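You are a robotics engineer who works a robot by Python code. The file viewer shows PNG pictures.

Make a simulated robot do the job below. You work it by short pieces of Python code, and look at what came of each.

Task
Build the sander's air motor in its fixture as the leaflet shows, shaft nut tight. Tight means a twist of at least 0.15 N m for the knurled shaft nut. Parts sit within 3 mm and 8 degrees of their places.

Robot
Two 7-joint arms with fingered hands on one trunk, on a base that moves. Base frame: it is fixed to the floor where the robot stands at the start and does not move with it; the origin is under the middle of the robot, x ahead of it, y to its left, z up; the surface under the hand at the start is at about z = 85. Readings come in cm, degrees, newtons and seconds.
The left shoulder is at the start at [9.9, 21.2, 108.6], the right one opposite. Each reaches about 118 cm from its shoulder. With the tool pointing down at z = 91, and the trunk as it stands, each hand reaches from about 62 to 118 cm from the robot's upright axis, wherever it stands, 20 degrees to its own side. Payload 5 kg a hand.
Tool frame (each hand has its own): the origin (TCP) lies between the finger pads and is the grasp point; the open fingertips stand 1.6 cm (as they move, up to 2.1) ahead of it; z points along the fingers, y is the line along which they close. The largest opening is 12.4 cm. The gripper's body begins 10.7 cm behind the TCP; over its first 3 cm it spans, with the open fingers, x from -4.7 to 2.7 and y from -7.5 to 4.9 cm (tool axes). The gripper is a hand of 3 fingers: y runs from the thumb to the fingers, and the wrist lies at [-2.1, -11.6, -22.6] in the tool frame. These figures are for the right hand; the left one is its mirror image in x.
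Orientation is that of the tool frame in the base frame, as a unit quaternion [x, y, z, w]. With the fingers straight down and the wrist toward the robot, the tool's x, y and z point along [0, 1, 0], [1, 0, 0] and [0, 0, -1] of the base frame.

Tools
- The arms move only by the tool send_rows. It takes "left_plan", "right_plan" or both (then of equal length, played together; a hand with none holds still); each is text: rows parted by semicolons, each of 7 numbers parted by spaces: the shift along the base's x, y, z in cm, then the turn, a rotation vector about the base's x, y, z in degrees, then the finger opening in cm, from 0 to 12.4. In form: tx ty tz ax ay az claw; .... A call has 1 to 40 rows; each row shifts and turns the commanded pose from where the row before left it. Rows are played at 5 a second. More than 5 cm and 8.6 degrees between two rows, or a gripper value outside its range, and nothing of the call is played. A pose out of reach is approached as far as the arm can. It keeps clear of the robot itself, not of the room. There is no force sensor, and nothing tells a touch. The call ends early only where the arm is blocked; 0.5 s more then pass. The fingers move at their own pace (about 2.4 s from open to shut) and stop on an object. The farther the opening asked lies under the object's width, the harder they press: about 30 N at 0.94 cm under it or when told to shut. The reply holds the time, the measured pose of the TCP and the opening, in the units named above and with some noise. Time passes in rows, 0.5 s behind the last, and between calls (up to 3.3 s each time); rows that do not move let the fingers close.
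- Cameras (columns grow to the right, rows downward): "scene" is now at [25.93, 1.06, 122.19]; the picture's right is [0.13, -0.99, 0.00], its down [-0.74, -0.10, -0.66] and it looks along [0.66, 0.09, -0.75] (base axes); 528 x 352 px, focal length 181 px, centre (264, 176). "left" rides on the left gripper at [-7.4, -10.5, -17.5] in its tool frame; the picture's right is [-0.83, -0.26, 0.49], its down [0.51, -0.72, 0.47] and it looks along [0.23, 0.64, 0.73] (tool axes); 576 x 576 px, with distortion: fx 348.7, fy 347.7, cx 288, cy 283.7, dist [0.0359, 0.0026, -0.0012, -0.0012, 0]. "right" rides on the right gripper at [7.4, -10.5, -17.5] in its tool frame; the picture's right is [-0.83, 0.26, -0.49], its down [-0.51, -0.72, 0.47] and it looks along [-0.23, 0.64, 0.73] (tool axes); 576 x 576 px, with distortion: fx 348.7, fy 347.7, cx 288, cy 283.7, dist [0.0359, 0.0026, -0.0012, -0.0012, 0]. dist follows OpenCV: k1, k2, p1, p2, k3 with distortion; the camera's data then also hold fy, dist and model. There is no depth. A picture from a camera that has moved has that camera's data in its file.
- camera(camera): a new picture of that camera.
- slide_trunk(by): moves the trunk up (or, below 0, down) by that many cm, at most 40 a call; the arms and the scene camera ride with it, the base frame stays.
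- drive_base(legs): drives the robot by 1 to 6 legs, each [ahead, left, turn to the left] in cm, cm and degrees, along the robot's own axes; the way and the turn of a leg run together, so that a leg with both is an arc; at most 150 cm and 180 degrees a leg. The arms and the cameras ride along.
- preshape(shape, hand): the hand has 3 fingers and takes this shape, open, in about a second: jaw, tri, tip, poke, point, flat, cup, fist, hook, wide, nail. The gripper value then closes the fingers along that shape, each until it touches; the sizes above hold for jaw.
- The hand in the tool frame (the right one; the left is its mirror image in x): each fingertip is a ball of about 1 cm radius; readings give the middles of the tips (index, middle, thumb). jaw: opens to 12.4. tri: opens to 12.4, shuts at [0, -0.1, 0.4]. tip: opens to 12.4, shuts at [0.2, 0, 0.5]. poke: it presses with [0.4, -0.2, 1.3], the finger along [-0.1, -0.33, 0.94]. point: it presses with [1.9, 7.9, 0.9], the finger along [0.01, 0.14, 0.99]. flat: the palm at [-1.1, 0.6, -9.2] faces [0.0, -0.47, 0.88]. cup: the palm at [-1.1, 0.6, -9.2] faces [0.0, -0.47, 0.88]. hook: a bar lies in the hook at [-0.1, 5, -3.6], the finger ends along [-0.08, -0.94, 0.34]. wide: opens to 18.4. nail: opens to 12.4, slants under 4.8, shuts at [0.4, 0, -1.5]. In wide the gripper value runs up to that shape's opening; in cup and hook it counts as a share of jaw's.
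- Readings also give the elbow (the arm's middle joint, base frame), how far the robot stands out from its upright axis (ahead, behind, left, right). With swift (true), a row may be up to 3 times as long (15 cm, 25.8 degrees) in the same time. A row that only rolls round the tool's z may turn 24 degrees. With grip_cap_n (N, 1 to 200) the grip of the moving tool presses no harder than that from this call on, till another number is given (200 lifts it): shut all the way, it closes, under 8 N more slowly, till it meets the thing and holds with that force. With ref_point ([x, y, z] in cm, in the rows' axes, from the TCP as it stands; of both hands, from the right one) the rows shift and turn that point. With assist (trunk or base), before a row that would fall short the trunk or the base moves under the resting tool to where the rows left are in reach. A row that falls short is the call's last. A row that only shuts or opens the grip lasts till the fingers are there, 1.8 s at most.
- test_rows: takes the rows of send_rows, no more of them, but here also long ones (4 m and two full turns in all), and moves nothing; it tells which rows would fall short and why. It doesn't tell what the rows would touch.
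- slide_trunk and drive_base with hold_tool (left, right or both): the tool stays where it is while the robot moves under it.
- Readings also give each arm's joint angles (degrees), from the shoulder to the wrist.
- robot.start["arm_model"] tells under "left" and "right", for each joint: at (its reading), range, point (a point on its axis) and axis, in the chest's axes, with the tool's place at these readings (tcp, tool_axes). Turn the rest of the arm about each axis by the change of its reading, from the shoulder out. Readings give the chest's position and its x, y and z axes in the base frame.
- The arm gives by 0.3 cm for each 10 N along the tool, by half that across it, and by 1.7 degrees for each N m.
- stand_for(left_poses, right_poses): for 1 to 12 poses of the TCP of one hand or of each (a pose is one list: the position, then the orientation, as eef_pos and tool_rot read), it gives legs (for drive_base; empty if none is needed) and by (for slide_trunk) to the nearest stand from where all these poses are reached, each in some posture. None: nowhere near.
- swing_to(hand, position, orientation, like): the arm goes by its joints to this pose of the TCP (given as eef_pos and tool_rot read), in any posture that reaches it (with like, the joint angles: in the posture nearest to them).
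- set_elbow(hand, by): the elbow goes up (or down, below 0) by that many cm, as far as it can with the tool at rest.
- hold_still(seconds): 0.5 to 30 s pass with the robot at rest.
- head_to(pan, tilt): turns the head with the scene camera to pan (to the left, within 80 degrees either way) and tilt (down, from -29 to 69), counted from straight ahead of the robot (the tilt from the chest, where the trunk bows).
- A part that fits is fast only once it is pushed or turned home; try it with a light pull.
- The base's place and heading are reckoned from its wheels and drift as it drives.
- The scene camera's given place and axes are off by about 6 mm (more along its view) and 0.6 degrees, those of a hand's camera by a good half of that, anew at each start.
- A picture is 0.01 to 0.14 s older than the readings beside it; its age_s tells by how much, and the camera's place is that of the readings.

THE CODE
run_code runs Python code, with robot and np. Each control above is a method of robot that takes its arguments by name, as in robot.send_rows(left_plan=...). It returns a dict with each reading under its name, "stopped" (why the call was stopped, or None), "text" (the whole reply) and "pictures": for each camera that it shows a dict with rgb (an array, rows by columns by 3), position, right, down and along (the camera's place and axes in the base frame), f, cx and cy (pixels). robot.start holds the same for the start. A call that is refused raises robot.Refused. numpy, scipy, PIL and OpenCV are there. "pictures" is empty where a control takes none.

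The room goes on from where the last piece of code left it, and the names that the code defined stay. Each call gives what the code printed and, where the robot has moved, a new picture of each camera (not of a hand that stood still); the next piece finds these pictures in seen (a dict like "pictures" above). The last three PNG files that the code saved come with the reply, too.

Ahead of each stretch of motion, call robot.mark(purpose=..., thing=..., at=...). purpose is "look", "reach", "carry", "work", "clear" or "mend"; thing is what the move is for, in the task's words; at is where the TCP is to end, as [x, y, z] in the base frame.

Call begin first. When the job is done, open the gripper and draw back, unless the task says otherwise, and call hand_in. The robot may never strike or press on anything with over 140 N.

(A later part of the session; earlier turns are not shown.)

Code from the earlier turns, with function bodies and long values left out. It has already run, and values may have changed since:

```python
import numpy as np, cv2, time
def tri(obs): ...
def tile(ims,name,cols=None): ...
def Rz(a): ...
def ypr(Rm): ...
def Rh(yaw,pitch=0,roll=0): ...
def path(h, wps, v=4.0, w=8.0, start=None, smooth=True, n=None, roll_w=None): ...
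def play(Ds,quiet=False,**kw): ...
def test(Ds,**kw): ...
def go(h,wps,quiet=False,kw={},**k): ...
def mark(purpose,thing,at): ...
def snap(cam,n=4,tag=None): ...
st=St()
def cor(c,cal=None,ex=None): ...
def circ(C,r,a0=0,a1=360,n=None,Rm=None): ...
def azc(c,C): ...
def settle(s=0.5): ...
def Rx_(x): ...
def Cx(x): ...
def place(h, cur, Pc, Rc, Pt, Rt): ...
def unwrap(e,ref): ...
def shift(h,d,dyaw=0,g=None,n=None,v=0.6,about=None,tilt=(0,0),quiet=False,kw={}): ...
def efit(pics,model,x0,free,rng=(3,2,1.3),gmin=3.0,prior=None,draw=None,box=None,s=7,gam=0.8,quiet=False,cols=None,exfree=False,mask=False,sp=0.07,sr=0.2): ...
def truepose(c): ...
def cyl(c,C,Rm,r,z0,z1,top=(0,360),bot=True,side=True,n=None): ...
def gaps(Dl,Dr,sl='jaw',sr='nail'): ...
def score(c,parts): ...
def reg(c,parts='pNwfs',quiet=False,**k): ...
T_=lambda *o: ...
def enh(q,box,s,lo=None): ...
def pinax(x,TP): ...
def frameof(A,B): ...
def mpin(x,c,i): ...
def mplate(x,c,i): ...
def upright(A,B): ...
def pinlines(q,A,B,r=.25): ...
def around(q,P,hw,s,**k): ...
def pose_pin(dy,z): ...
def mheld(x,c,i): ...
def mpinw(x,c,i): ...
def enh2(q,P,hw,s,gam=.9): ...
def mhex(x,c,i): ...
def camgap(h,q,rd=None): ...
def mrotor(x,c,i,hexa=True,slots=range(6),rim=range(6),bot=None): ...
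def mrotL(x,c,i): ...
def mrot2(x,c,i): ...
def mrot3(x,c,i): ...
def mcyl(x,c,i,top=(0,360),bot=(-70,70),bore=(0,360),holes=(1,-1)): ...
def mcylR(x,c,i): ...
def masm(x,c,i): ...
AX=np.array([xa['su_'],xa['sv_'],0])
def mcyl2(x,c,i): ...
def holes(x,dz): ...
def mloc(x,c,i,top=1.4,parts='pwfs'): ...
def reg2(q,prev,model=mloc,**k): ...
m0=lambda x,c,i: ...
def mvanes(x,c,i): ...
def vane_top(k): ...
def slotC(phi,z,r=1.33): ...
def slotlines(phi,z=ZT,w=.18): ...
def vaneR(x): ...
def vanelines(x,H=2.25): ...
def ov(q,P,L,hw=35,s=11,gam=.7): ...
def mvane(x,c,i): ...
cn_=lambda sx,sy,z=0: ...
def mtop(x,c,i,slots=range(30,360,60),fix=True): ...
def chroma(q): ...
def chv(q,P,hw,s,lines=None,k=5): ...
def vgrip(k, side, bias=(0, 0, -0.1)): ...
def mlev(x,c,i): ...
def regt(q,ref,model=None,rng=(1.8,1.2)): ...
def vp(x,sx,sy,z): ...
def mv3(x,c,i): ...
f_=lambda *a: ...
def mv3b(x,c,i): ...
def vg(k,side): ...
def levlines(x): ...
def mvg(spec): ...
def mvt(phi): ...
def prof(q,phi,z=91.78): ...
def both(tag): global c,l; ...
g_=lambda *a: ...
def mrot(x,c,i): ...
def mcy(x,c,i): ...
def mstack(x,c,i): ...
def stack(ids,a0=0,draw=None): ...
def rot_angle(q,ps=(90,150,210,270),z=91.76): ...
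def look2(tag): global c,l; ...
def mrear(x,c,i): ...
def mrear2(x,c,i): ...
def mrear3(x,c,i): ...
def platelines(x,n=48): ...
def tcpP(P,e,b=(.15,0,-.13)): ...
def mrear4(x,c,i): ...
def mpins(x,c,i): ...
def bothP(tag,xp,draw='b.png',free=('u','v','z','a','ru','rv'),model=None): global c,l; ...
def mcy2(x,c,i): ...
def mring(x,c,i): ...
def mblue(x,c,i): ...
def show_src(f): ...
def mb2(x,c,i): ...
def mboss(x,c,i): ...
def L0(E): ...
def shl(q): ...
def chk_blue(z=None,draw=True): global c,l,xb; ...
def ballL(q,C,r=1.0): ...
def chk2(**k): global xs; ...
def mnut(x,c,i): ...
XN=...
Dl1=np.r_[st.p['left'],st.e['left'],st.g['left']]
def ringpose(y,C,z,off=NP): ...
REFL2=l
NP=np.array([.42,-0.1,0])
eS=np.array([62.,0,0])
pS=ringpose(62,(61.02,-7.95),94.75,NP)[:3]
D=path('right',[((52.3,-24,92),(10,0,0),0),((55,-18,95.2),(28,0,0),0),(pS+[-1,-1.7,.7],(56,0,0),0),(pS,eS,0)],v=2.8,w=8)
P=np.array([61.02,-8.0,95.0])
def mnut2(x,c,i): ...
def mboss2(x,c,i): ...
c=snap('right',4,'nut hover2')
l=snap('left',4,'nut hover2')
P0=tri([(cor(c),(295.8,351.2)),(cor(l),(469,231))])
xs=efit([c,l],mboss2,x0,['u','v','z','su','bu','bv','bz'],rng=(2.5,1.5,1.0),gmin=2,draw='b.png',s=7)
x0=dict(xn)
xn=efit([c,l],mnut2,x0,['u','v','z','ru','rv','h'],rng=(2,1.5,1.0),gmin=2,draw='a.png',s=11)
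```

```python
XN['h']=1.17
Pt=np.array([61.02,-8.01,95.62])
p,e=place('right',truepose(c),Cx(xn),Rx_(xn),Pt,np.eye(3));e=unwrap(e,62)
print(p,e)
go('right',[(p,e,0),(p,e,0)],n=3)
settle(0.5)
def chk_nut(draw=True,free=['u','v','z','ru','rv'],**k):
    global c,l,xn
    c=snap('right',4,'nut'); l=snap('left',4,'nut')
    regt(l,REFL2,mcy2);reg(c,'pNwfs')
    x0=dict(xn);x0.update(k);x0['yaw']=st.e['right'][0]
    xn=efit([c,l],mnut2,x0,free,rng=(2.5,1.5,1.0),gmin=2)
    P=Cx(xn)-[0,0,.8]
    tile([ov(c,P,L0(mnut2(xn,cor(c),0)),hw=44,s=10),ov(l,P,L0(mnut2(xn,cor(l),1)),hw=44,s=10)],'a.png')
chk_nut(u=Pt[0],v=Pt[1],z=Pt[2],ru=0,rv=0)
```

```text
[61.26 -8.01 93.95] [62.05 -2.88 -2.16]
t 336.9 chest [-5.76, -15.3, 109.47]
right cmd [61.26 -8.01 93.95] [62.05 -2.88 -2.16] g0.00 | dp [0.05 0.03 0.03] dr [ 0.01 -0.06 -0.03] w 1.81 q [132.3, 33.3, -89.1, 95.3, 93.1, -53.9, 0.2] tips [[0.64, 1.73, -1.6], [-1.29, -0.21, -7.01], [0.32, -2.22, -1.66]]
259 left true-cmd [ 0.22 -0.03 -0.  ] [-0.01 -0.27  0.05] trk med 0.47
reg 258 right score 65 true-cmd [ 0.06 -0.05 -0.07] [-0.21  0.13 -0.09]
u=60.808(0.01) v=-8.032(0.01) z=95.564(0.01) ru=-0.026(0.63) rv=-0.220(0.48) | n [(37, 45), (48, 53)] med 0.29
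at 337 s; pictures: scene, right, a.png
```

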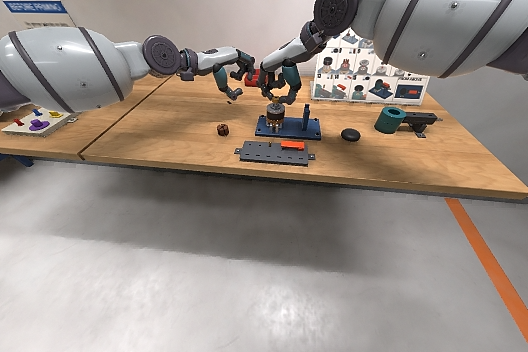

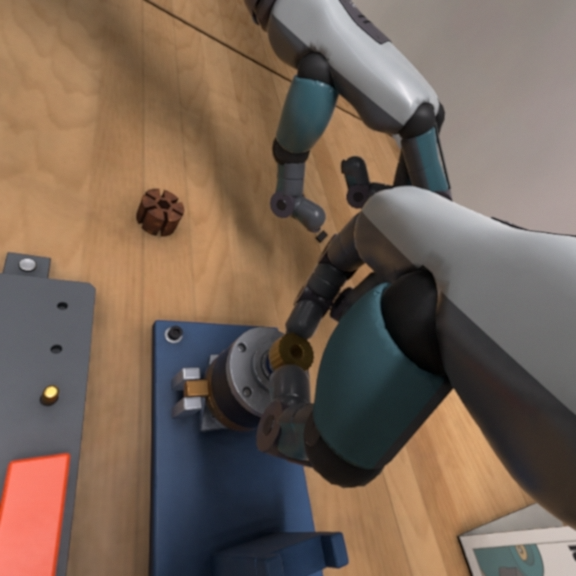

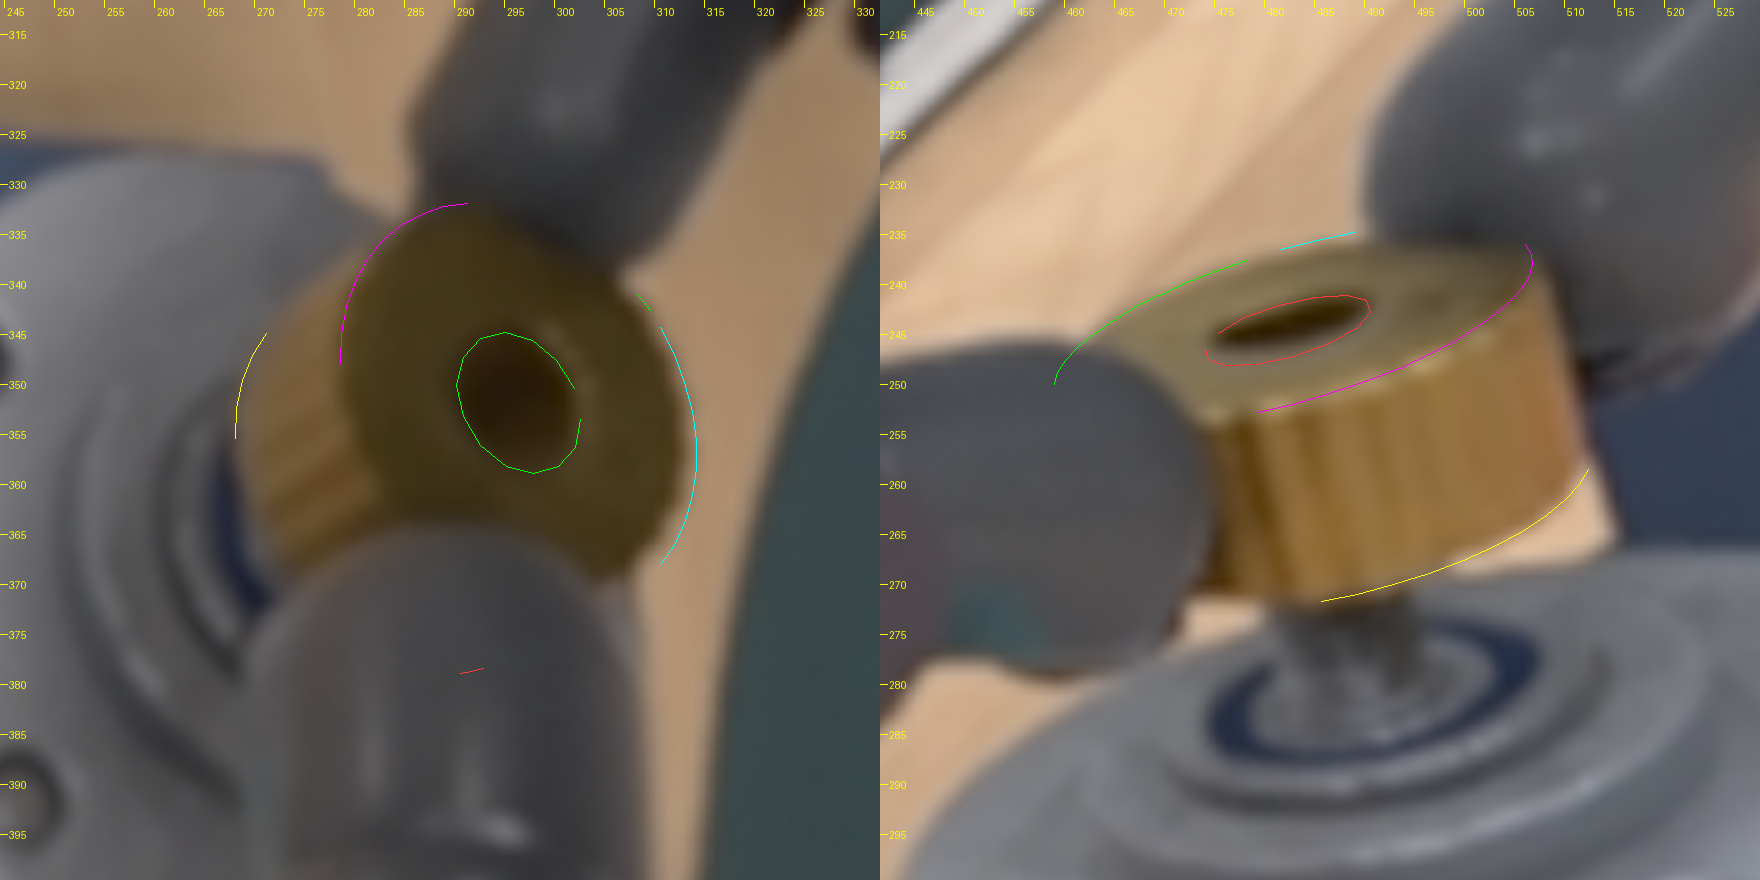

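```python
shift('right',(0.19,0.02,0),n=2)
chk_nut(u=61.0,v=-8.01)
```

```text
t 338.3 chest [-5.72, -15.4, 109.92]
right cmd [61.45 -7.99 93.95] [62.05 -2.88 -2.16] g0.00 | dp [-0.04 -0.07 -0.1 ] dr [-0.1  -0.02 -0.15] w 1.81 q [132.2, 33.2, -89.6, 94.8, 93.4, -53.4, -0.4] tips [[0.64, 1.73, -1.6], [-1.29, -0.21, -7.01], [0.32, -2.22, -1.66]]
261 left true-cmd [ 0.23 -0.09 -0.04] [-0.23 -0.12  0.2 ] trk med 0.43
reg 260 right score 69 true-cmd [ 0.08 -0.13 -0.13] [-0.1  -0.   -0.11]
u=60.995(0.01) v=-8.076(0.01) z=95.507(0.01) ru=-0.401(0.54) rv=0.764(0.43) | n [(41, 45), (48, 54)] med 0.26
at 338 s; pictures: scene, a.png
```

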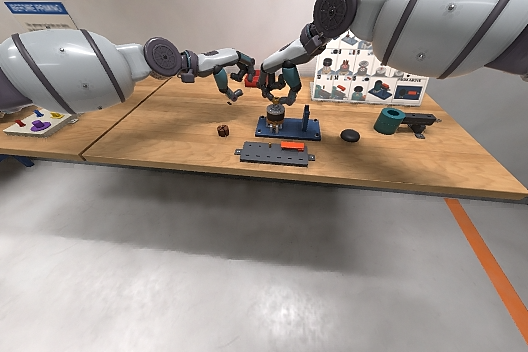

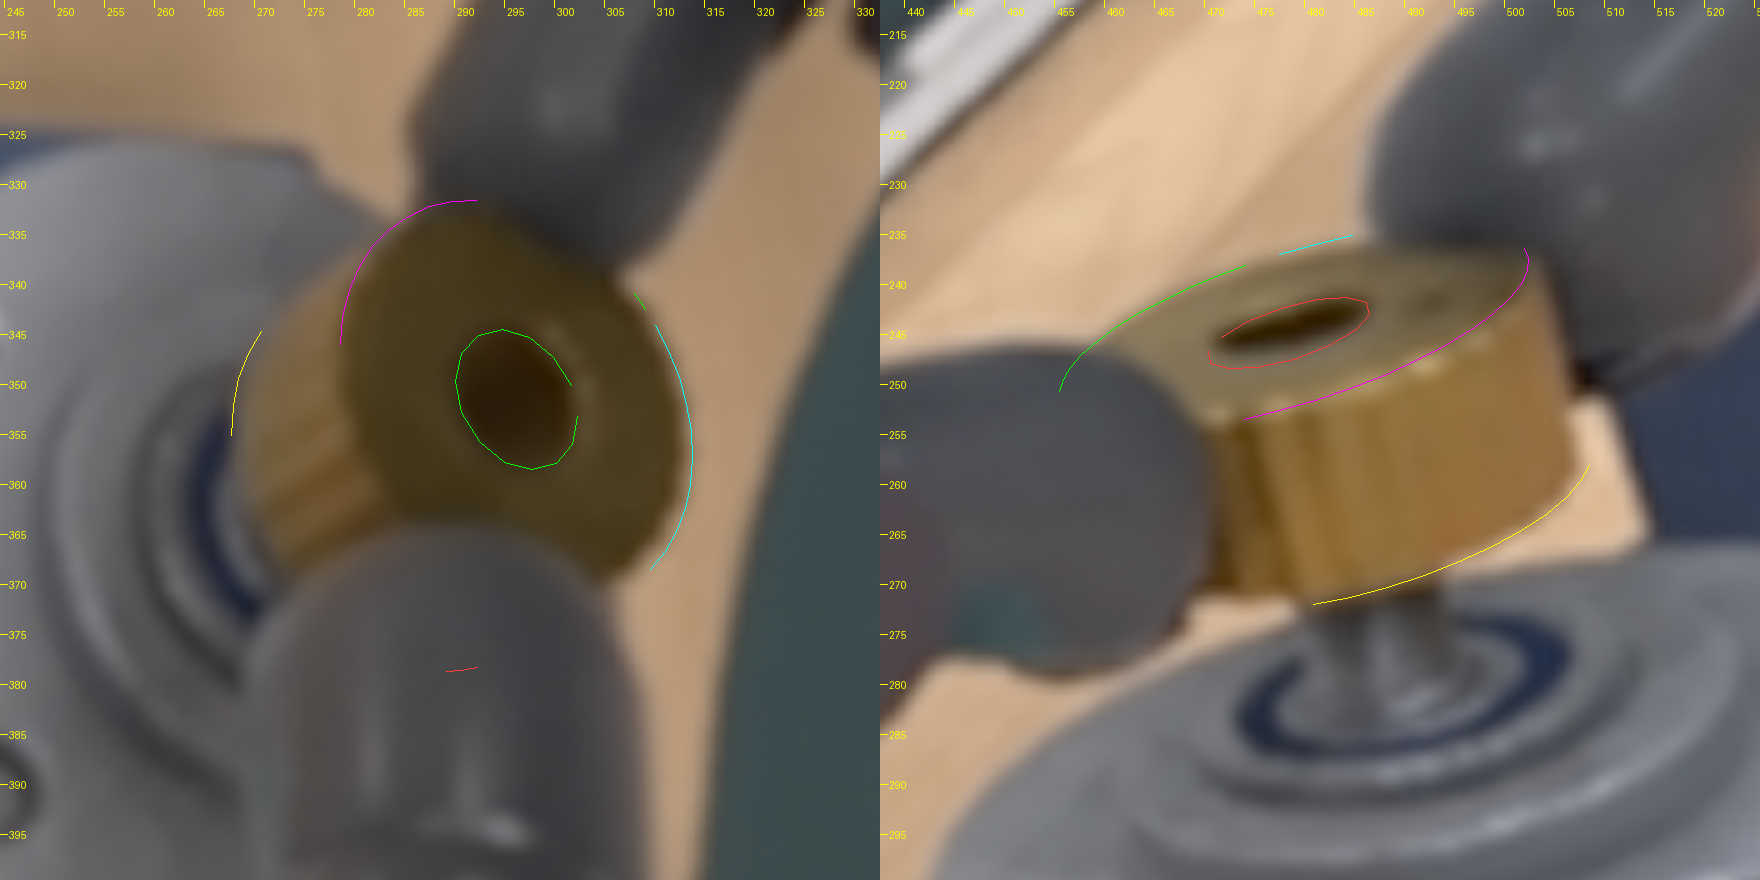

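```python
p=st.p['right'].copy();e=st.e['right'].copy()
D=np.array([np.r_[p+d,e,0] for d in ([0,0,0],[.02,.05,-.05],[.02,.05,-.25],[.02,.05,-.45])])
play({'right':D})
chk_nut(u=61.02,v=-8.02,z=95.1)
print(c['tips'])
```

```text
t 339.2 chest [-5.71, -15.4, 109.92]
right cmd [61.47 -7.94 93.5 ] [62.05 -2.88 -2.16] g0.00 | dp [ 0.03 -0.06 -0.02] dr [ 0.01 -0.06 -0.26] w 1.81 q [131.9, 33.2, -89.7, 94.9, 93.1, -53.1, -0.3] tips [[0.64, 1.73, -1.6], [-1.29, -0.21, -7.01], [0.32, -2.22, -1.66]]
263 left true-cmd [ 0.24 -0.06  0.01] [-0.15 -0.25  0.16] trk med 0.52
reg 262 right score 67 true-cmd [ 0.11 -0.13 -0.15] [-0.14  0.03 -0.26]
u=61.040(0.01) v=-8.035(0.01) z=95.045(0.01) ru=-0.255(0.57) rv=1.111(0.45) | n [(40, 45), (46, 53)] med 0.25 
[[ 0.64  1.73 -1.6 ]
 [-1.29 -0.21 -7.01]
 [ 0.32 -2.22 -1.66]]
at 339 s; pictures: scene, right, a.png
```

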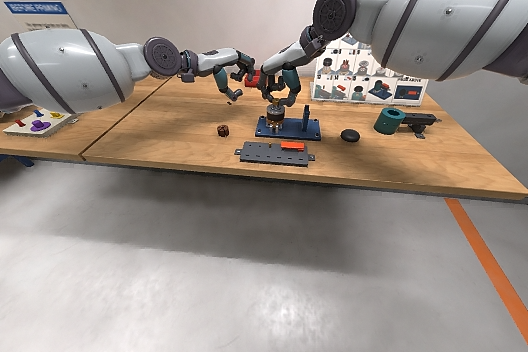

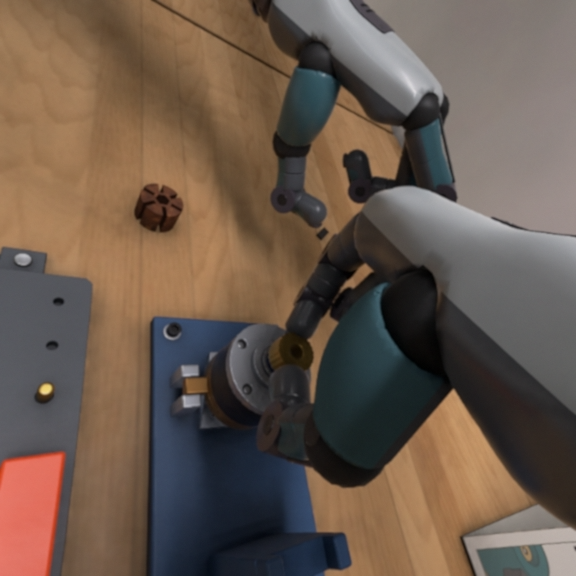

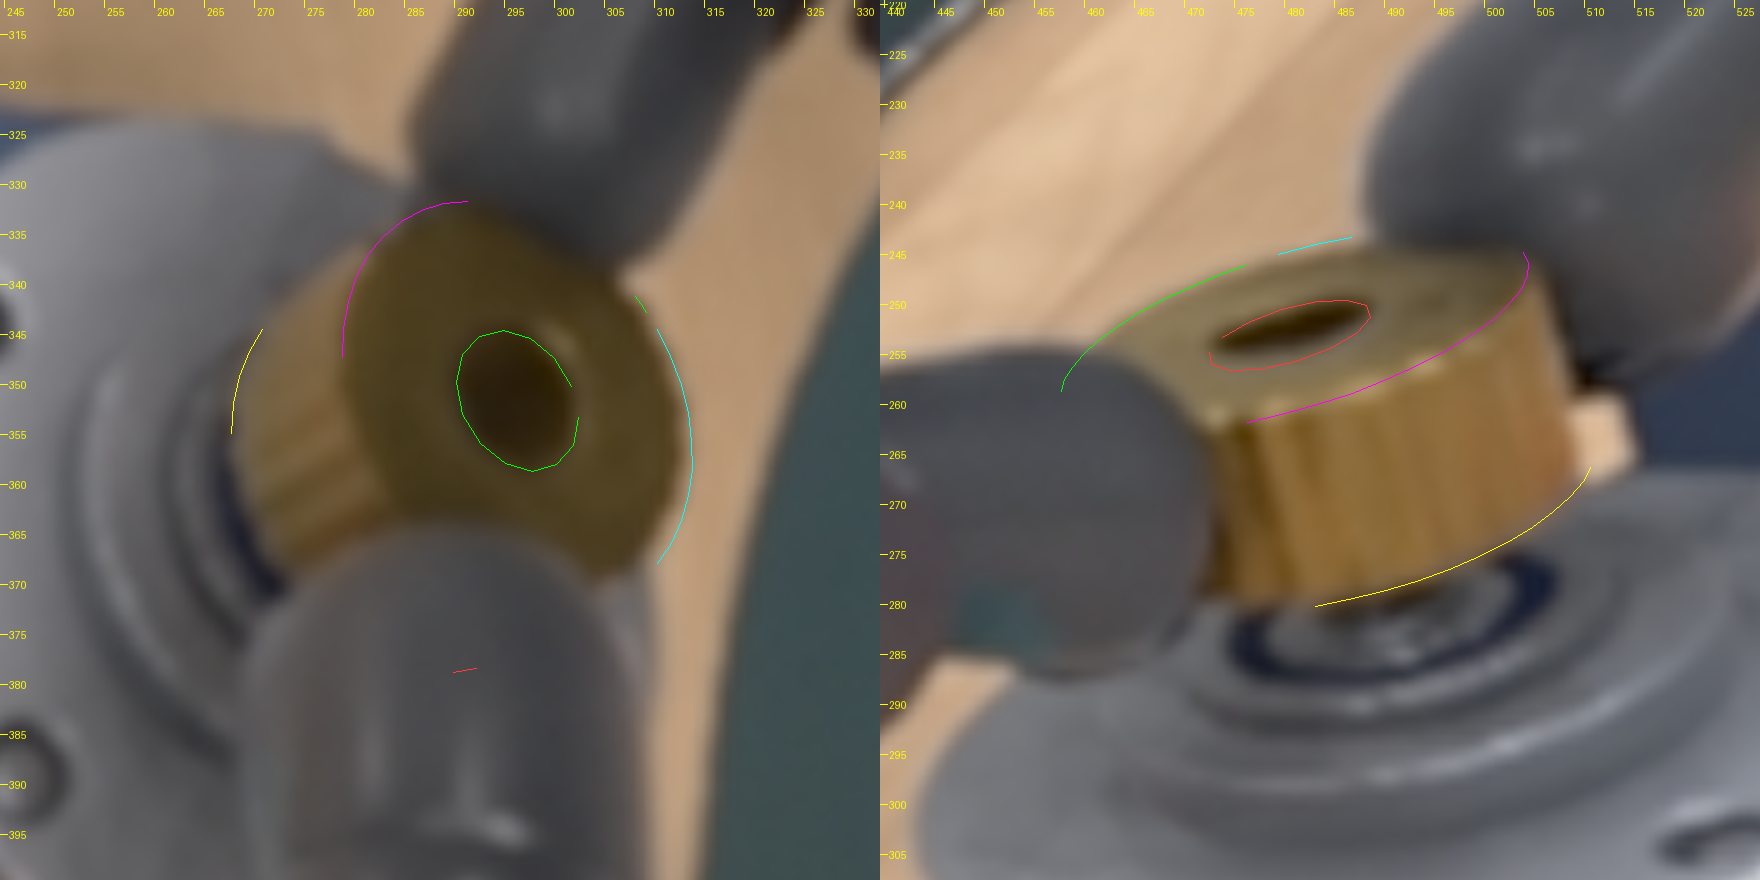

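```python
shift('right',(0,0,-.4),n=2)
chk_nut(z=94.7)
print(c['tips'])
```

```text
t 339.8 chest [-5.73, -15.41, 109.92]
right cmd [61.47 -7.94 93.1 ] [62.05 -2.88 -2.16] g0.00 | dp [ 0.12 -0.12  0.15] dr [ 0.01 -0.06 -0.26] w 1.8 q [131.7, 33.2, -89.7, 94.9, 92.9, -53.0, -0.2] tips [[0.64, 1.82, -1.53], [-1.29, -0.21, -7.01], [0.3, -2.11, -1.72]]
265 left true-cmd [ 0.23 -0.07  0.03] [-0.23 -0.24  0.18] trk med 0.55
reg 264 right score 63 true-cmd [ 0.01 -0.24  0.29] [-0.51 -0.1  -0.21]
Traceback (most recent call last):
  File "code243", line 3, in <module>
    chk_nut(z=94.7)
    ~~~~~~~^^^^^^^^
  File "code240", line 13, in chk_nut
    xn=efit([c,l],mnut2,x0,free,rng=(2.5,1.5,1.0),gmin=2)
ValueError: operands could not be broadcast together with shapes (31,2) (45,2)
at 340 s; pictures: scene
```

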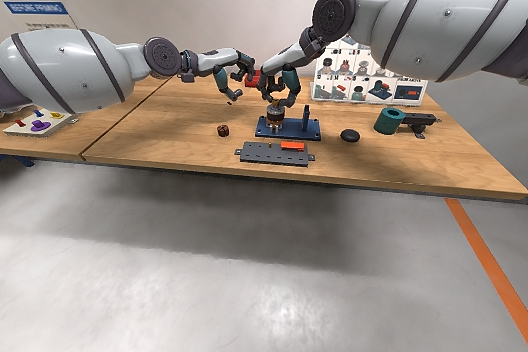

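```python
src='''
def mnut2(x,c,i):
    C=Cx(x);Rm=Rx_(x);az=x['az'][i]
    y=x['yaw'];E=[]
    def arcs(a0,a1,blk):
        a=np.arange(a0,a1+.1,4.);ok=np.ones(len(a),bool)
        for m,w in blk: ok&=abs((a-m+180)%360-180)>w
        out=[];s=None
        for k in range(len(a)+1):
            if k<len(a) and ok[k]:
                if s is None:s=k
            elif s is not None:
                if k-s>=4: out.append((a[s],a[k-1]))
                s=None
        return out
    if c['cam']=='right':
        bt=[(y,25),(y+180-5,62)];bb=[(y+180-10,50)]
    else:
        w=lambda m: 38 if np.cos(np.radians(m-az))>0 else 22
        bt=[(y,w(y)),(y+180,w(y+180))];bb=bt
    if x.get('free'): bt=bb=[]
    for a0,a1 in arcs(az-180,az+180,bt): E.append(circ(C,x['r'],a0,a1,max(3,int((a1-a0)/8)),Rm))
    for a0,a1 in arcs(az-76,az+76,bb): E.append(circ(C-Rm[:,2]*x['h'],x['r'],a0,a1,max(3,int((a1-a0)/8)),Rm))
    if x.get('hole',1): E.append(circ(C-Rm[:,2]*.04,x['ri'],n=14,Rm=Rm))
    return E
def chk_nut(snapit=True,free=['u','v','z','ru','rv'],**k):
    global c,l,xn
    if snapit:
        c=snap('right',4,'nut'); l=snap('left',4,'nut')
        regt(l,REFL2,mcy2);reg(c,'pNwfs')
    x0=dict(xn);x0.update(k);x0['yaw']=st.e['right'][0];x0['az']=[azc(cor(q),Cx(x0)) for q in (c,l)]
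    xn=efit([c,l],mnut2,x0,free,rng=(2.5,1.5,1.0),gmin=2)
    P=Cx(xn)-[0,0,.8]
    tile([ov(c,P,L0(mnut2(xn,cor(c),0)),hw=44,s=10),ov(l,P,L0(mnut2(xn,cor(l),1)),hw=44,s=10)],'a.png')
    print('nut in tool',np.round(truepose(c)[1].T@(Cx(xn)-truepose(c)[0]),2),'tips',c['tips'][[0,2]].ravel())
'''
exec(src)
xn['r']=1.18
chk_nut(z=95.0)
```

```text
267 left true-cmd [ 0.22 -0.06  0.02] [-0.13 -0.25  0.15] trk med 0.45
reg 266 right score 63 true-cmd [ 0.01 -0.24  0.29] [-0.53 -0.09 -0.21]
u=61.083(0.01) v=-8.048(0.01) z=94.912(0.01) ru=0.727(0.55) rv=1.149(0.45) | n [(40, 40), (51, 53)] med 0.24 
nut in tool [ 0.35  0.01 -1.54] tips [ 0.64  1.82 -1.53  0.3  -2.11 -1.72]
at 340 s; pictures: a.png
```

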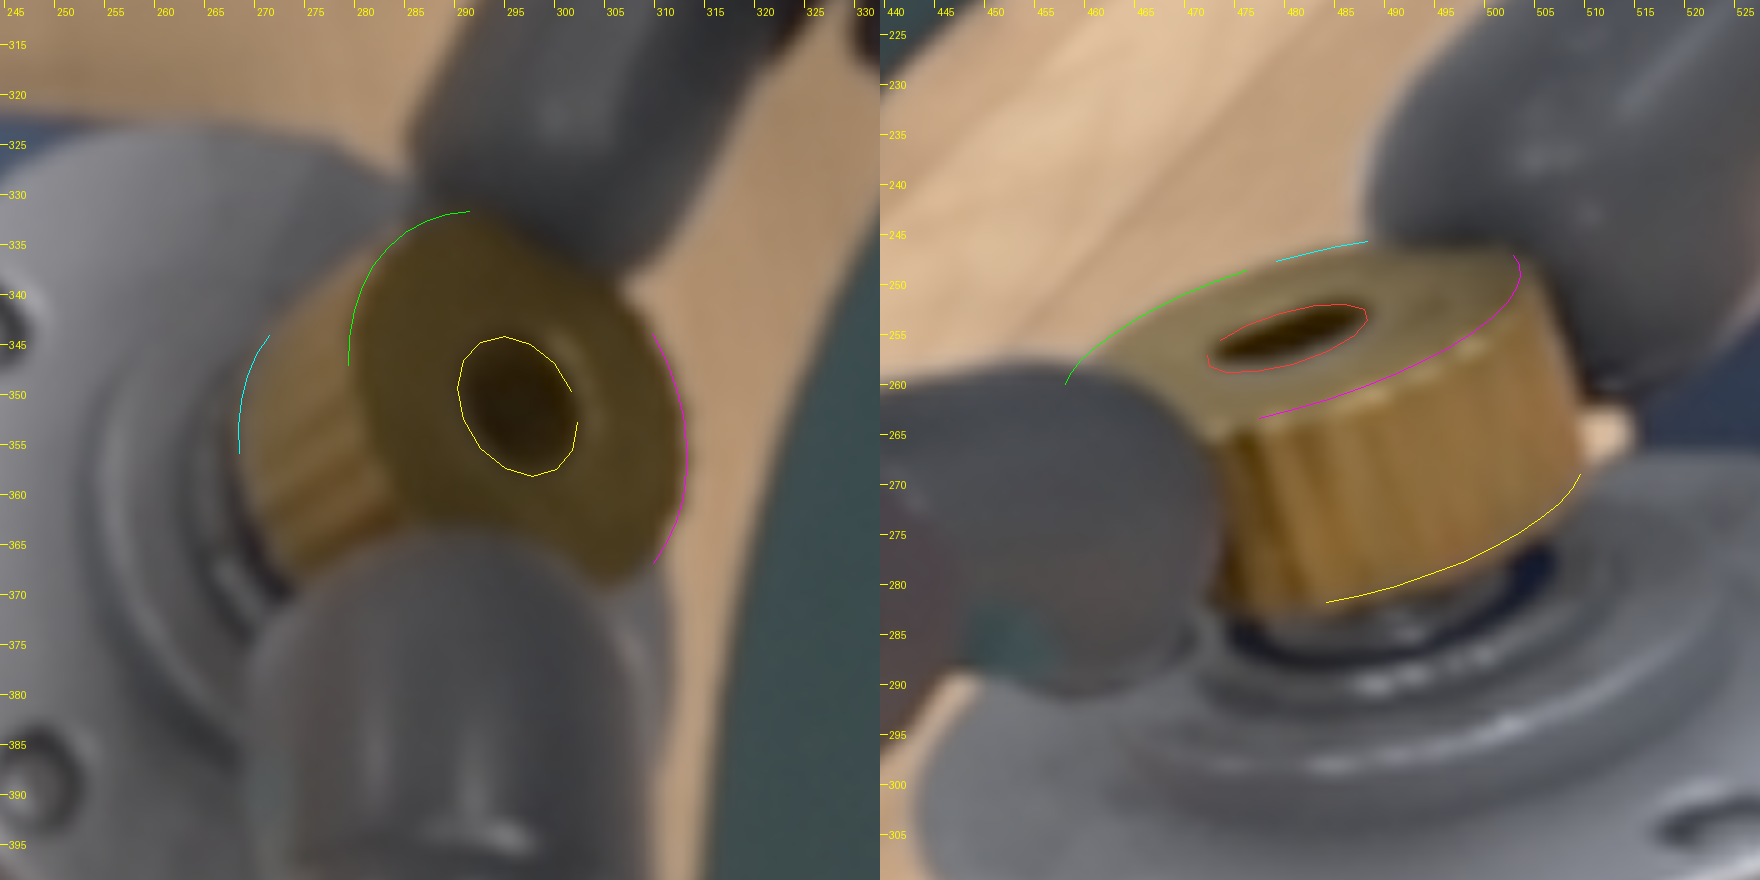

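```python
NT=np.array([.37,0.0,-1.54])
def stroke(y1,dz=0,step=8.4,g=0,drift=(0,0),C=None):
    p0=st.p['right'].copy();e0=st.e['right'].copy();R0=Rh(*e0)
    C0=p0+R0@NT
    C1=C0+np.r_[drift,dz] if C is None else np.r_[C[0],C[1],C0[2]+dz]
    n=int(np.ceil(abs(y1-e0[0])/step));rows=[np.r_[p0,e0,st.g['right']]]
    for k in range(1,n+1):
        s=k/n;dy=(y1-e0[0])*s;R=Rz(dy)@R0
        rows.append(np.r_[C0+(C1-C0)*s-R@NT,unwrap(ypr(R),e0[0]+dy),g])
    return np.array(rows)
print(st.p['right']+Rh(*st.e['right'])@NT)
D=stroke(-50,dz=0.0,drift=(0.04,0))
print(np.round(D[[0,1,-1]],2));print(test({'right':D}))
print(gaps(np.tile(Dl1,(len(D),1)),D,'nail','nail'))
```

```text
[61.06 -7.81 94.62]
[[ 61.47  -7.94  93.1   62.05  -2.88  -2.16   0.  ]
 [ 61.45  -8.    93.1   54.05  -2.88  -2.16   0.  ]
 [ 60.82  -8.14  93.1  -50.    -2.88  -2.16   0.  ]]
every row is in reach
right fingertips at the last pose, as now bent (base frame): [[61.8, 12.8, 94.6], [58.9, 12.6, 100.2], [58.2, 14.5, 94.6]]
[5.6, 5.8, 5.8, 5.7, 5.7, 5.9, 6.1, 6.4, 6.6, 5.3, 4.4, 4.0, 4.2, 2.8, 1.6]
at 340 s; pictures: scene
```

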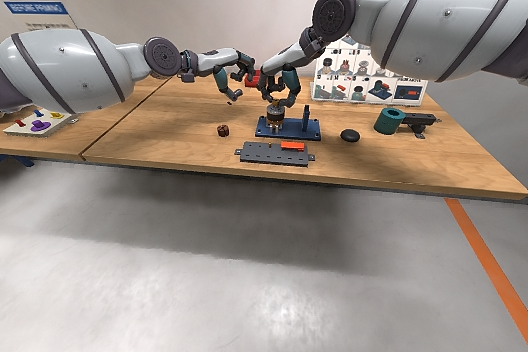

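```python
NT=np.array([.42,-0.05,-1.54])
D=stroke(-42,dz=0.0,C=(61.02,-7.85))
mark('work','shaft nut',D[-1,:3])
play({'right':D},grip_cap_n=10)
xn['hole']=1
chk_nut(z=94.8)
```

```text
t 342.9 chest [-5.69, -15.43, 109.73]
right cmd [60.79 -8.29 93.1 ] [-42.    -2.88  -2.16] g0.00 | dp [ 0.04 -0.2  -0.06] dr [ 0.19 -0.14 -0.05] w 1.78 q [140.5, 15.1, -99.8, 93.5, 68.8, -103.7, 115.5] tips [[0.48, 1.76, -1.53], [-1.29, -0.21, -7.01], [0.29, -2.17, -1.71]]
269 left true-cmd [ 0.17 -0.08  0.12] [-0.18 -0.29  0.14] trk med 0.56
reg 268 right score 53 true-cmd [ 0.05 -0.21 -0.05] [ 0.14 -0.13  0.31]
u=60.908(0.01) v=-7.878(0.02) z=94.952(0.01) ru=0.708(0.42) rv=-1.469(0.63) | n [(36, 41), (42, 52)] med 0.2 
nut in tool [ 0.44 -0.27 -1.93] tips [ 0.48  1.76 -1.53  0.29 -2.17 -1.71]
at 343 s; pictures: scene, right, a.png
```

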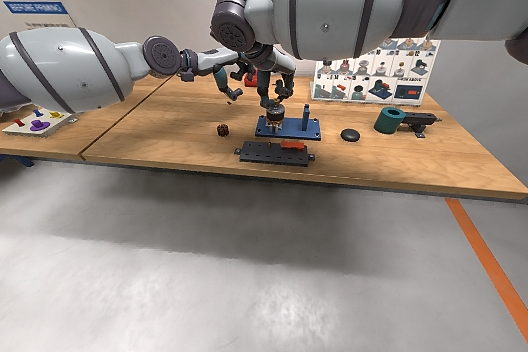

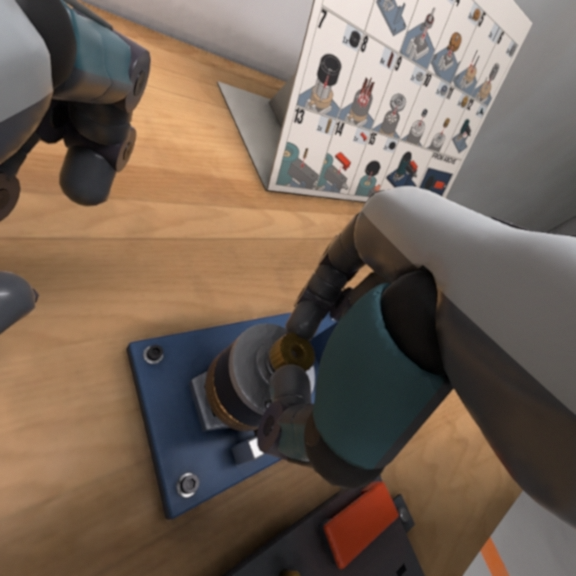

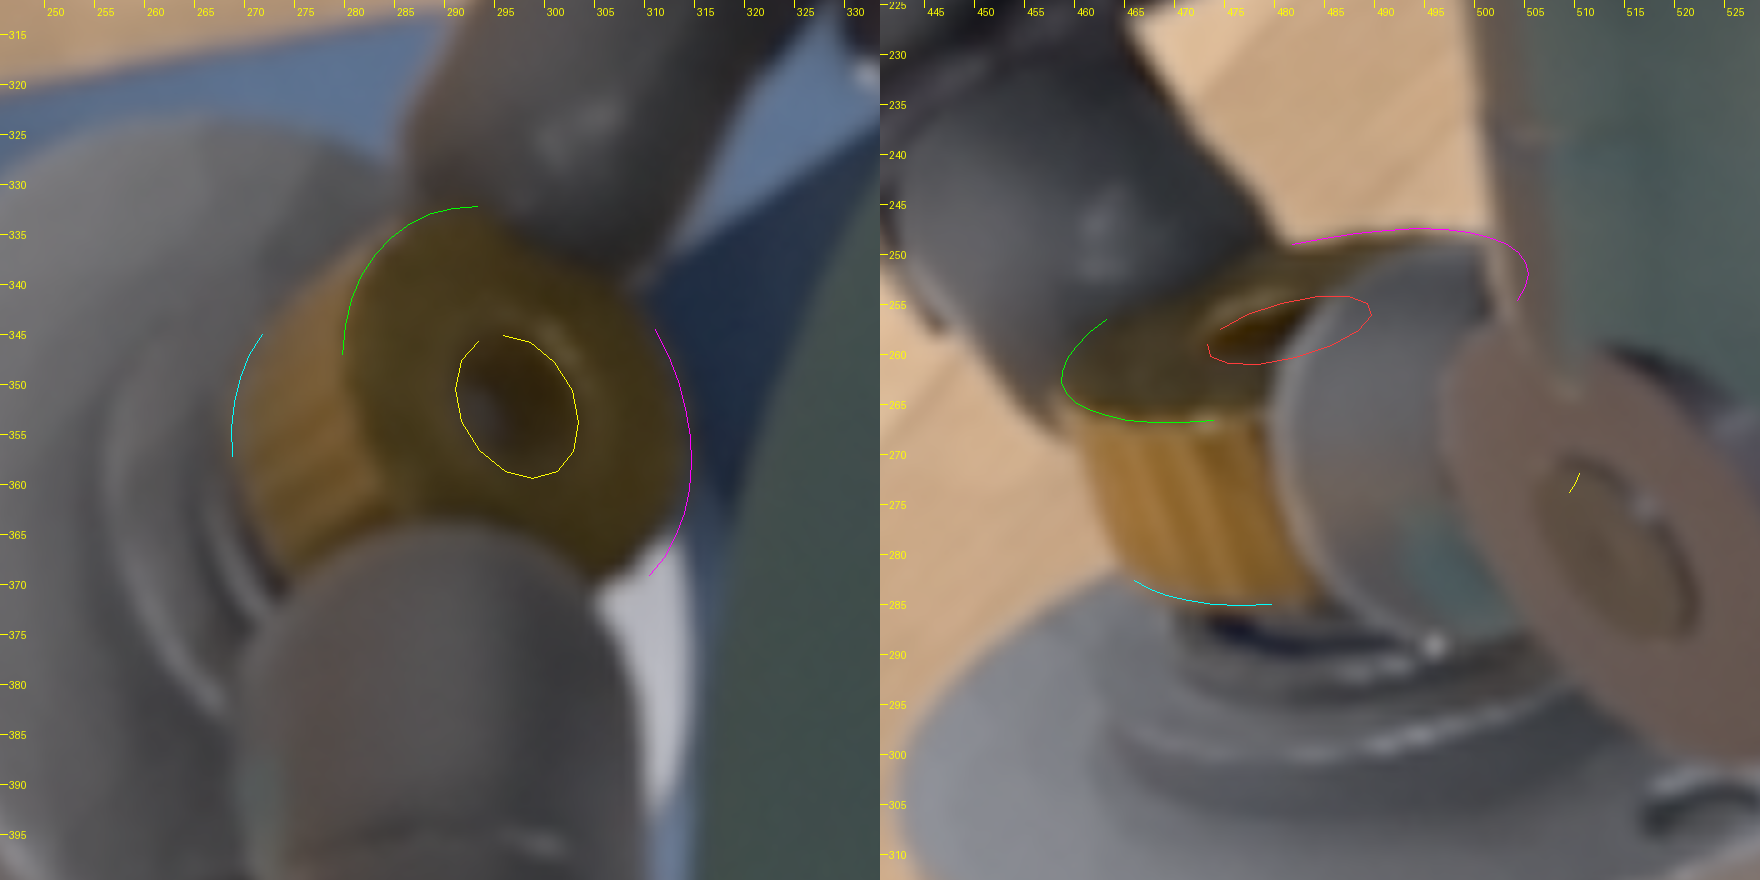

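```python
def mhz(x,c,i):
    az=x['az'];C=np.array([x['u'],x['v'],92.94]);N=C+[x['du'],0,x['top']]
    a0,a1=x['arc']
    return [circ(C,1.6,az+a0-20,az+a1+25,24),circ(C-[0,0,.5],1.6,az+a0-15,az+a1+25,20),circ(C-[0,0,.5],2.9,az-75,az-5,16),
            circ(N,1.18,az+a0,az+a1,14),circ(N-[0,0,1.17],1.18,az+a0,az+a1,14)]
def hz(l,top,arc=(-60,-8),name=None):
    az=azc(cor(l),AX)
    x=efit([l],mhz,dict(u=61,v=-8,du=0,top=top,az=az,arc=arc),['u','v','top'],rng=(2.5,1.5,1.0),gmin=2,draw=name,s=9)
    return x
x=hz(st.pics[267],1.95,(0,60),'a.png');x=hz(st.pics[269],1.87,name='b.png')
```

```text
u=61.059(0.01) v=-8.114(0.01) top=1.882(0.01) | n [(84, 88)] med 0.26 
u=60.936(0.01) v=-7.952(0.01) top=1.992(0.01) | n [(86, 88)] med 0.27
at 343 s; pictures: a.png, b.png
```

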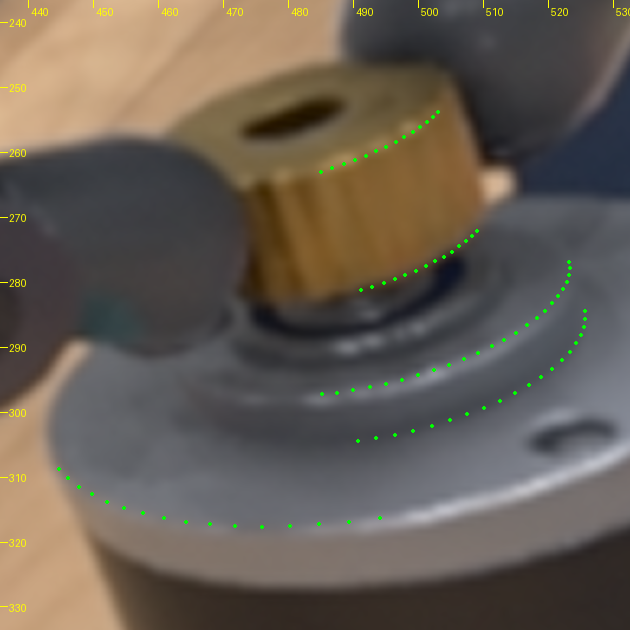

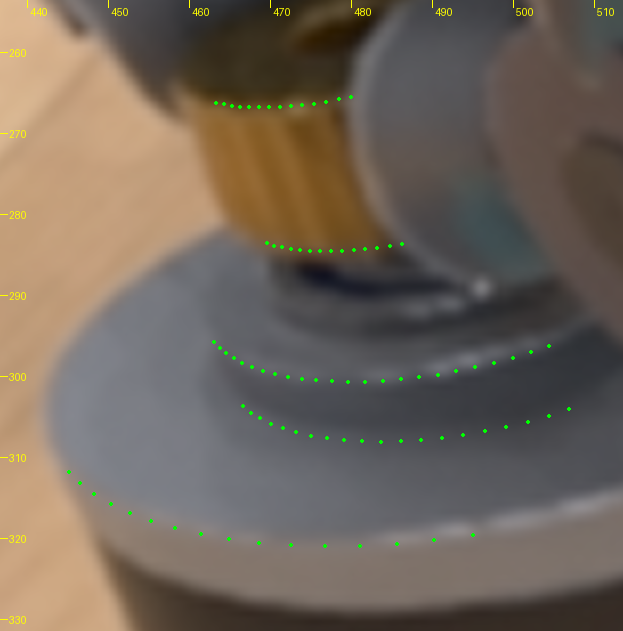

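```python
CN=np.array([61.02,-7.85])
def ringrow(y,z,g,C=None):
    C=CN if C is None else C
    return np.r_[(np.r_[C,0]-Rh(y)@np.r_[NT[:2],0])[:2],z,y,0,0,g]
def back(y1,z,g=3.5,step=22):
    y0=st.e['right'][0];r0=np.r_[st.p['right'],st.e['right'],st.g['right']]
    rows=[r0,np.r_[r0[:6],g]]
    if abs(st.e['right'][1:]).max()>0.01: rows.append(ringrow(y0+6,z,g));y0+=6
    n=int(np.ceil(abs(y1-y0)/step))
    for k in range(1,n+1): rows.append(ringrow(y0+(y1-y0)*k/n,z,g))
    return np.array(rows)
D=back(130,93.15)
print(np.round(D,2));print(test({'right':D}))
mark('work','shaft nut',D[-1,:3])
play({'right':D})
c=snap('right',4,'nut');l=snap('left',4,'nut');regt(l,REFL2,mcy2);reg(c,'pNwfs')
P=np.array([61,-8,94.3])
tile([around(c,P,50,8,gam=.7),around(l,P,50,8,gam=.7)],'a.png')
```

```text
[[ 60.79  -8.29  93.1  -42.    -2.88  -2.16   0.  ]
 [ 60.79  -8.29  93.1  -42.    -2.88  -2.16   3.5 ]
 [ 60.81  -8.22  93.15 -36.     0.     0.     3.5 ]
 [ 60.96  -8.27  93.15 -15.25   0.     0.     3.5 ]
 [ 61.11  -8.26  93.15   5.5    0.     0.     3.5 ]
 [ 61.25  -8.2   93.15  26.25   0.     0.     3.5 ]
 [ 61.36  -8.1   93.15  47.     0.     0.     3.5 ]
 [ 61.43  -7.96  93.15  67.75   0.     0.     3.5 ]
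 [ 61.44  -7.81  93.15  88.5    0.     0.     3.5 ]
 [ 61.4   -7.66  93.15 109.25   0.     0.     3.5 ]
 [ 61.31  -7.54  93.15 130.     0.     0.     3.5 ]]
every row is in reach
right fingertips at the last pose, as now bent (base frame): [[58.5, 14.3, 94.6], [61.1, 14.8, 100.2], [62.0, 12.5, 94.8]]
t 346.4 chest [-5.77, -15.29, 109.79]
right cmd [61.31 -7.54 93.15] [130.   0.   0.] g3.50 | dp [-0.02  0.06 -0.1 ] dr [ 0.4  -0.28  0.  ] w 3.58 q [123.4, 16.7, -74.9, 64.3, 118.3, -95.2, -78.3] tips [[0.37, 2.75, -1.47], [-1.34, -0.36, -5.71], [0.25, -2.9, -1.64]]
271 left true-cmd [ 0.27 -0.   -0.  ] [-0.24 -0.2   0.22] trk med 0.91
reg 270 right score 0 true-cmd [ 0.03 -0.01 -0.14] [ 0.   -0.19 -0.57]
at 346 s; pictures: scene, right, a.png
```

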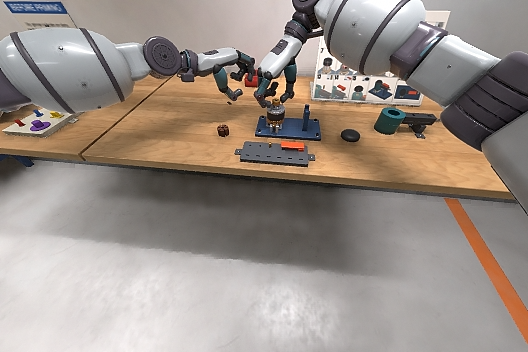

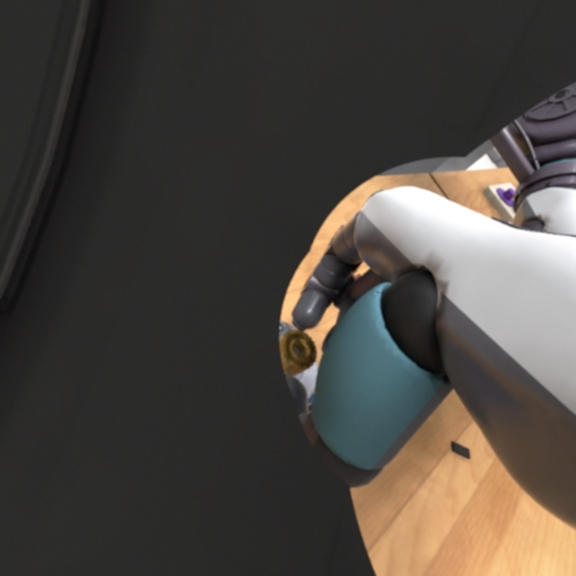

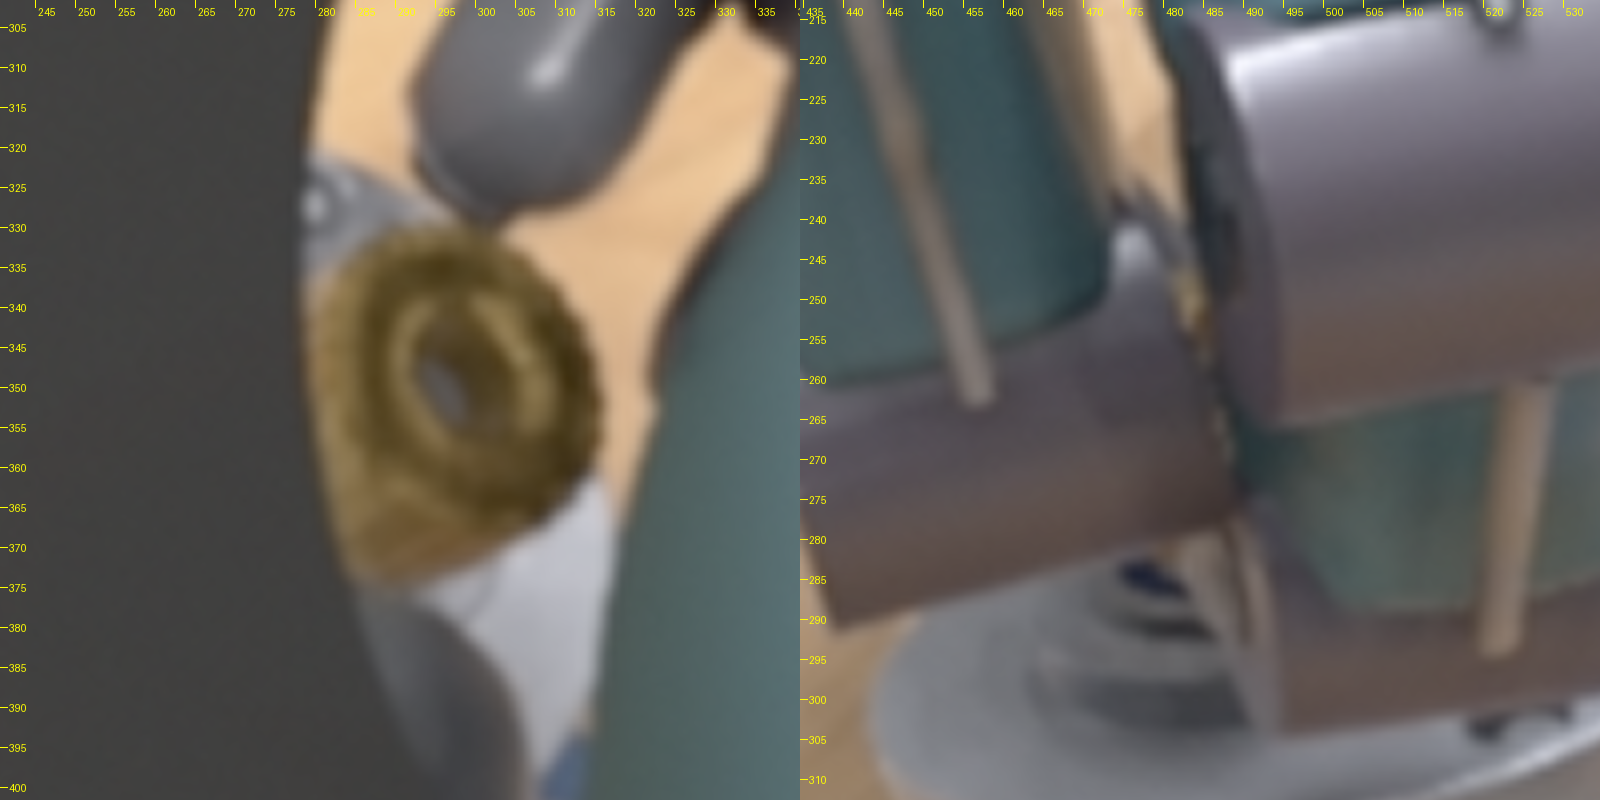

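```python
def turn(y1,z1,step=15,C=None):
    y0=st.e['right'][0];z0=st.p['right'][2];r0=np.r_[st.p['right'],st.e['right'],st.g['right']]
    rows=[r0]
    if st.g['right']>0: rows.append(np.r_[r0[:6],0])
    n=int(np.ceil(abs(y1-y0)/step))
    for k in range(1,n+1): rows.append(ringrow(y0+(y1-y0)*k/n,z0+(z1-z0)*k/n,0,C))
    return np.array(rows)
D=turn(-42,93.0)
mark('work','shaft nut',D[-1,:3])
play({'right':D},grip_cap_n=10)
c=snap('right',4,'nut');l=snap('left',4,'nut');regt(l,REFL2,mcy2);reg(c,'pNwfs')
P=np.array([61,-8,94.0])
tile([around(st.pics[269],P,40,10,gam=.7),around(l,P,40,10,gam=.7)],'a.png')
tile([around(st.pics[268],P,40,10,gam=.7),around(c,P,40,10,gam=.7)],'b.png')
```

```text
t 350.6 chest [-5.65, -15.36, 109.04]
right cmd [60.78 -8.2  93.  ] [-42.   0.   0.] g0.00 | dp [ 0.11  0.02 -0.04] dr [ 0.22 -0.42 -0.02] w 1.79 q [138.8, 16.9, -96.2, 94.2, 68.3, -103.5, 115.4] tips [[0.48, 1.68, -1.57], [-1.18, -0.28, -7.11], [0.2, -2.22, -1.68]]
273 left true-cmd [ 0.18 -0.03  0.05] [-0.14 -0.3   0.27] trk med 0.97
reg 272 right score 49 true-cmd [ 0.16 -0.08 -0.09] [-0.04 -0.13  0.48]
at 351 s; pictures: scene, right, a.png, b.png
```

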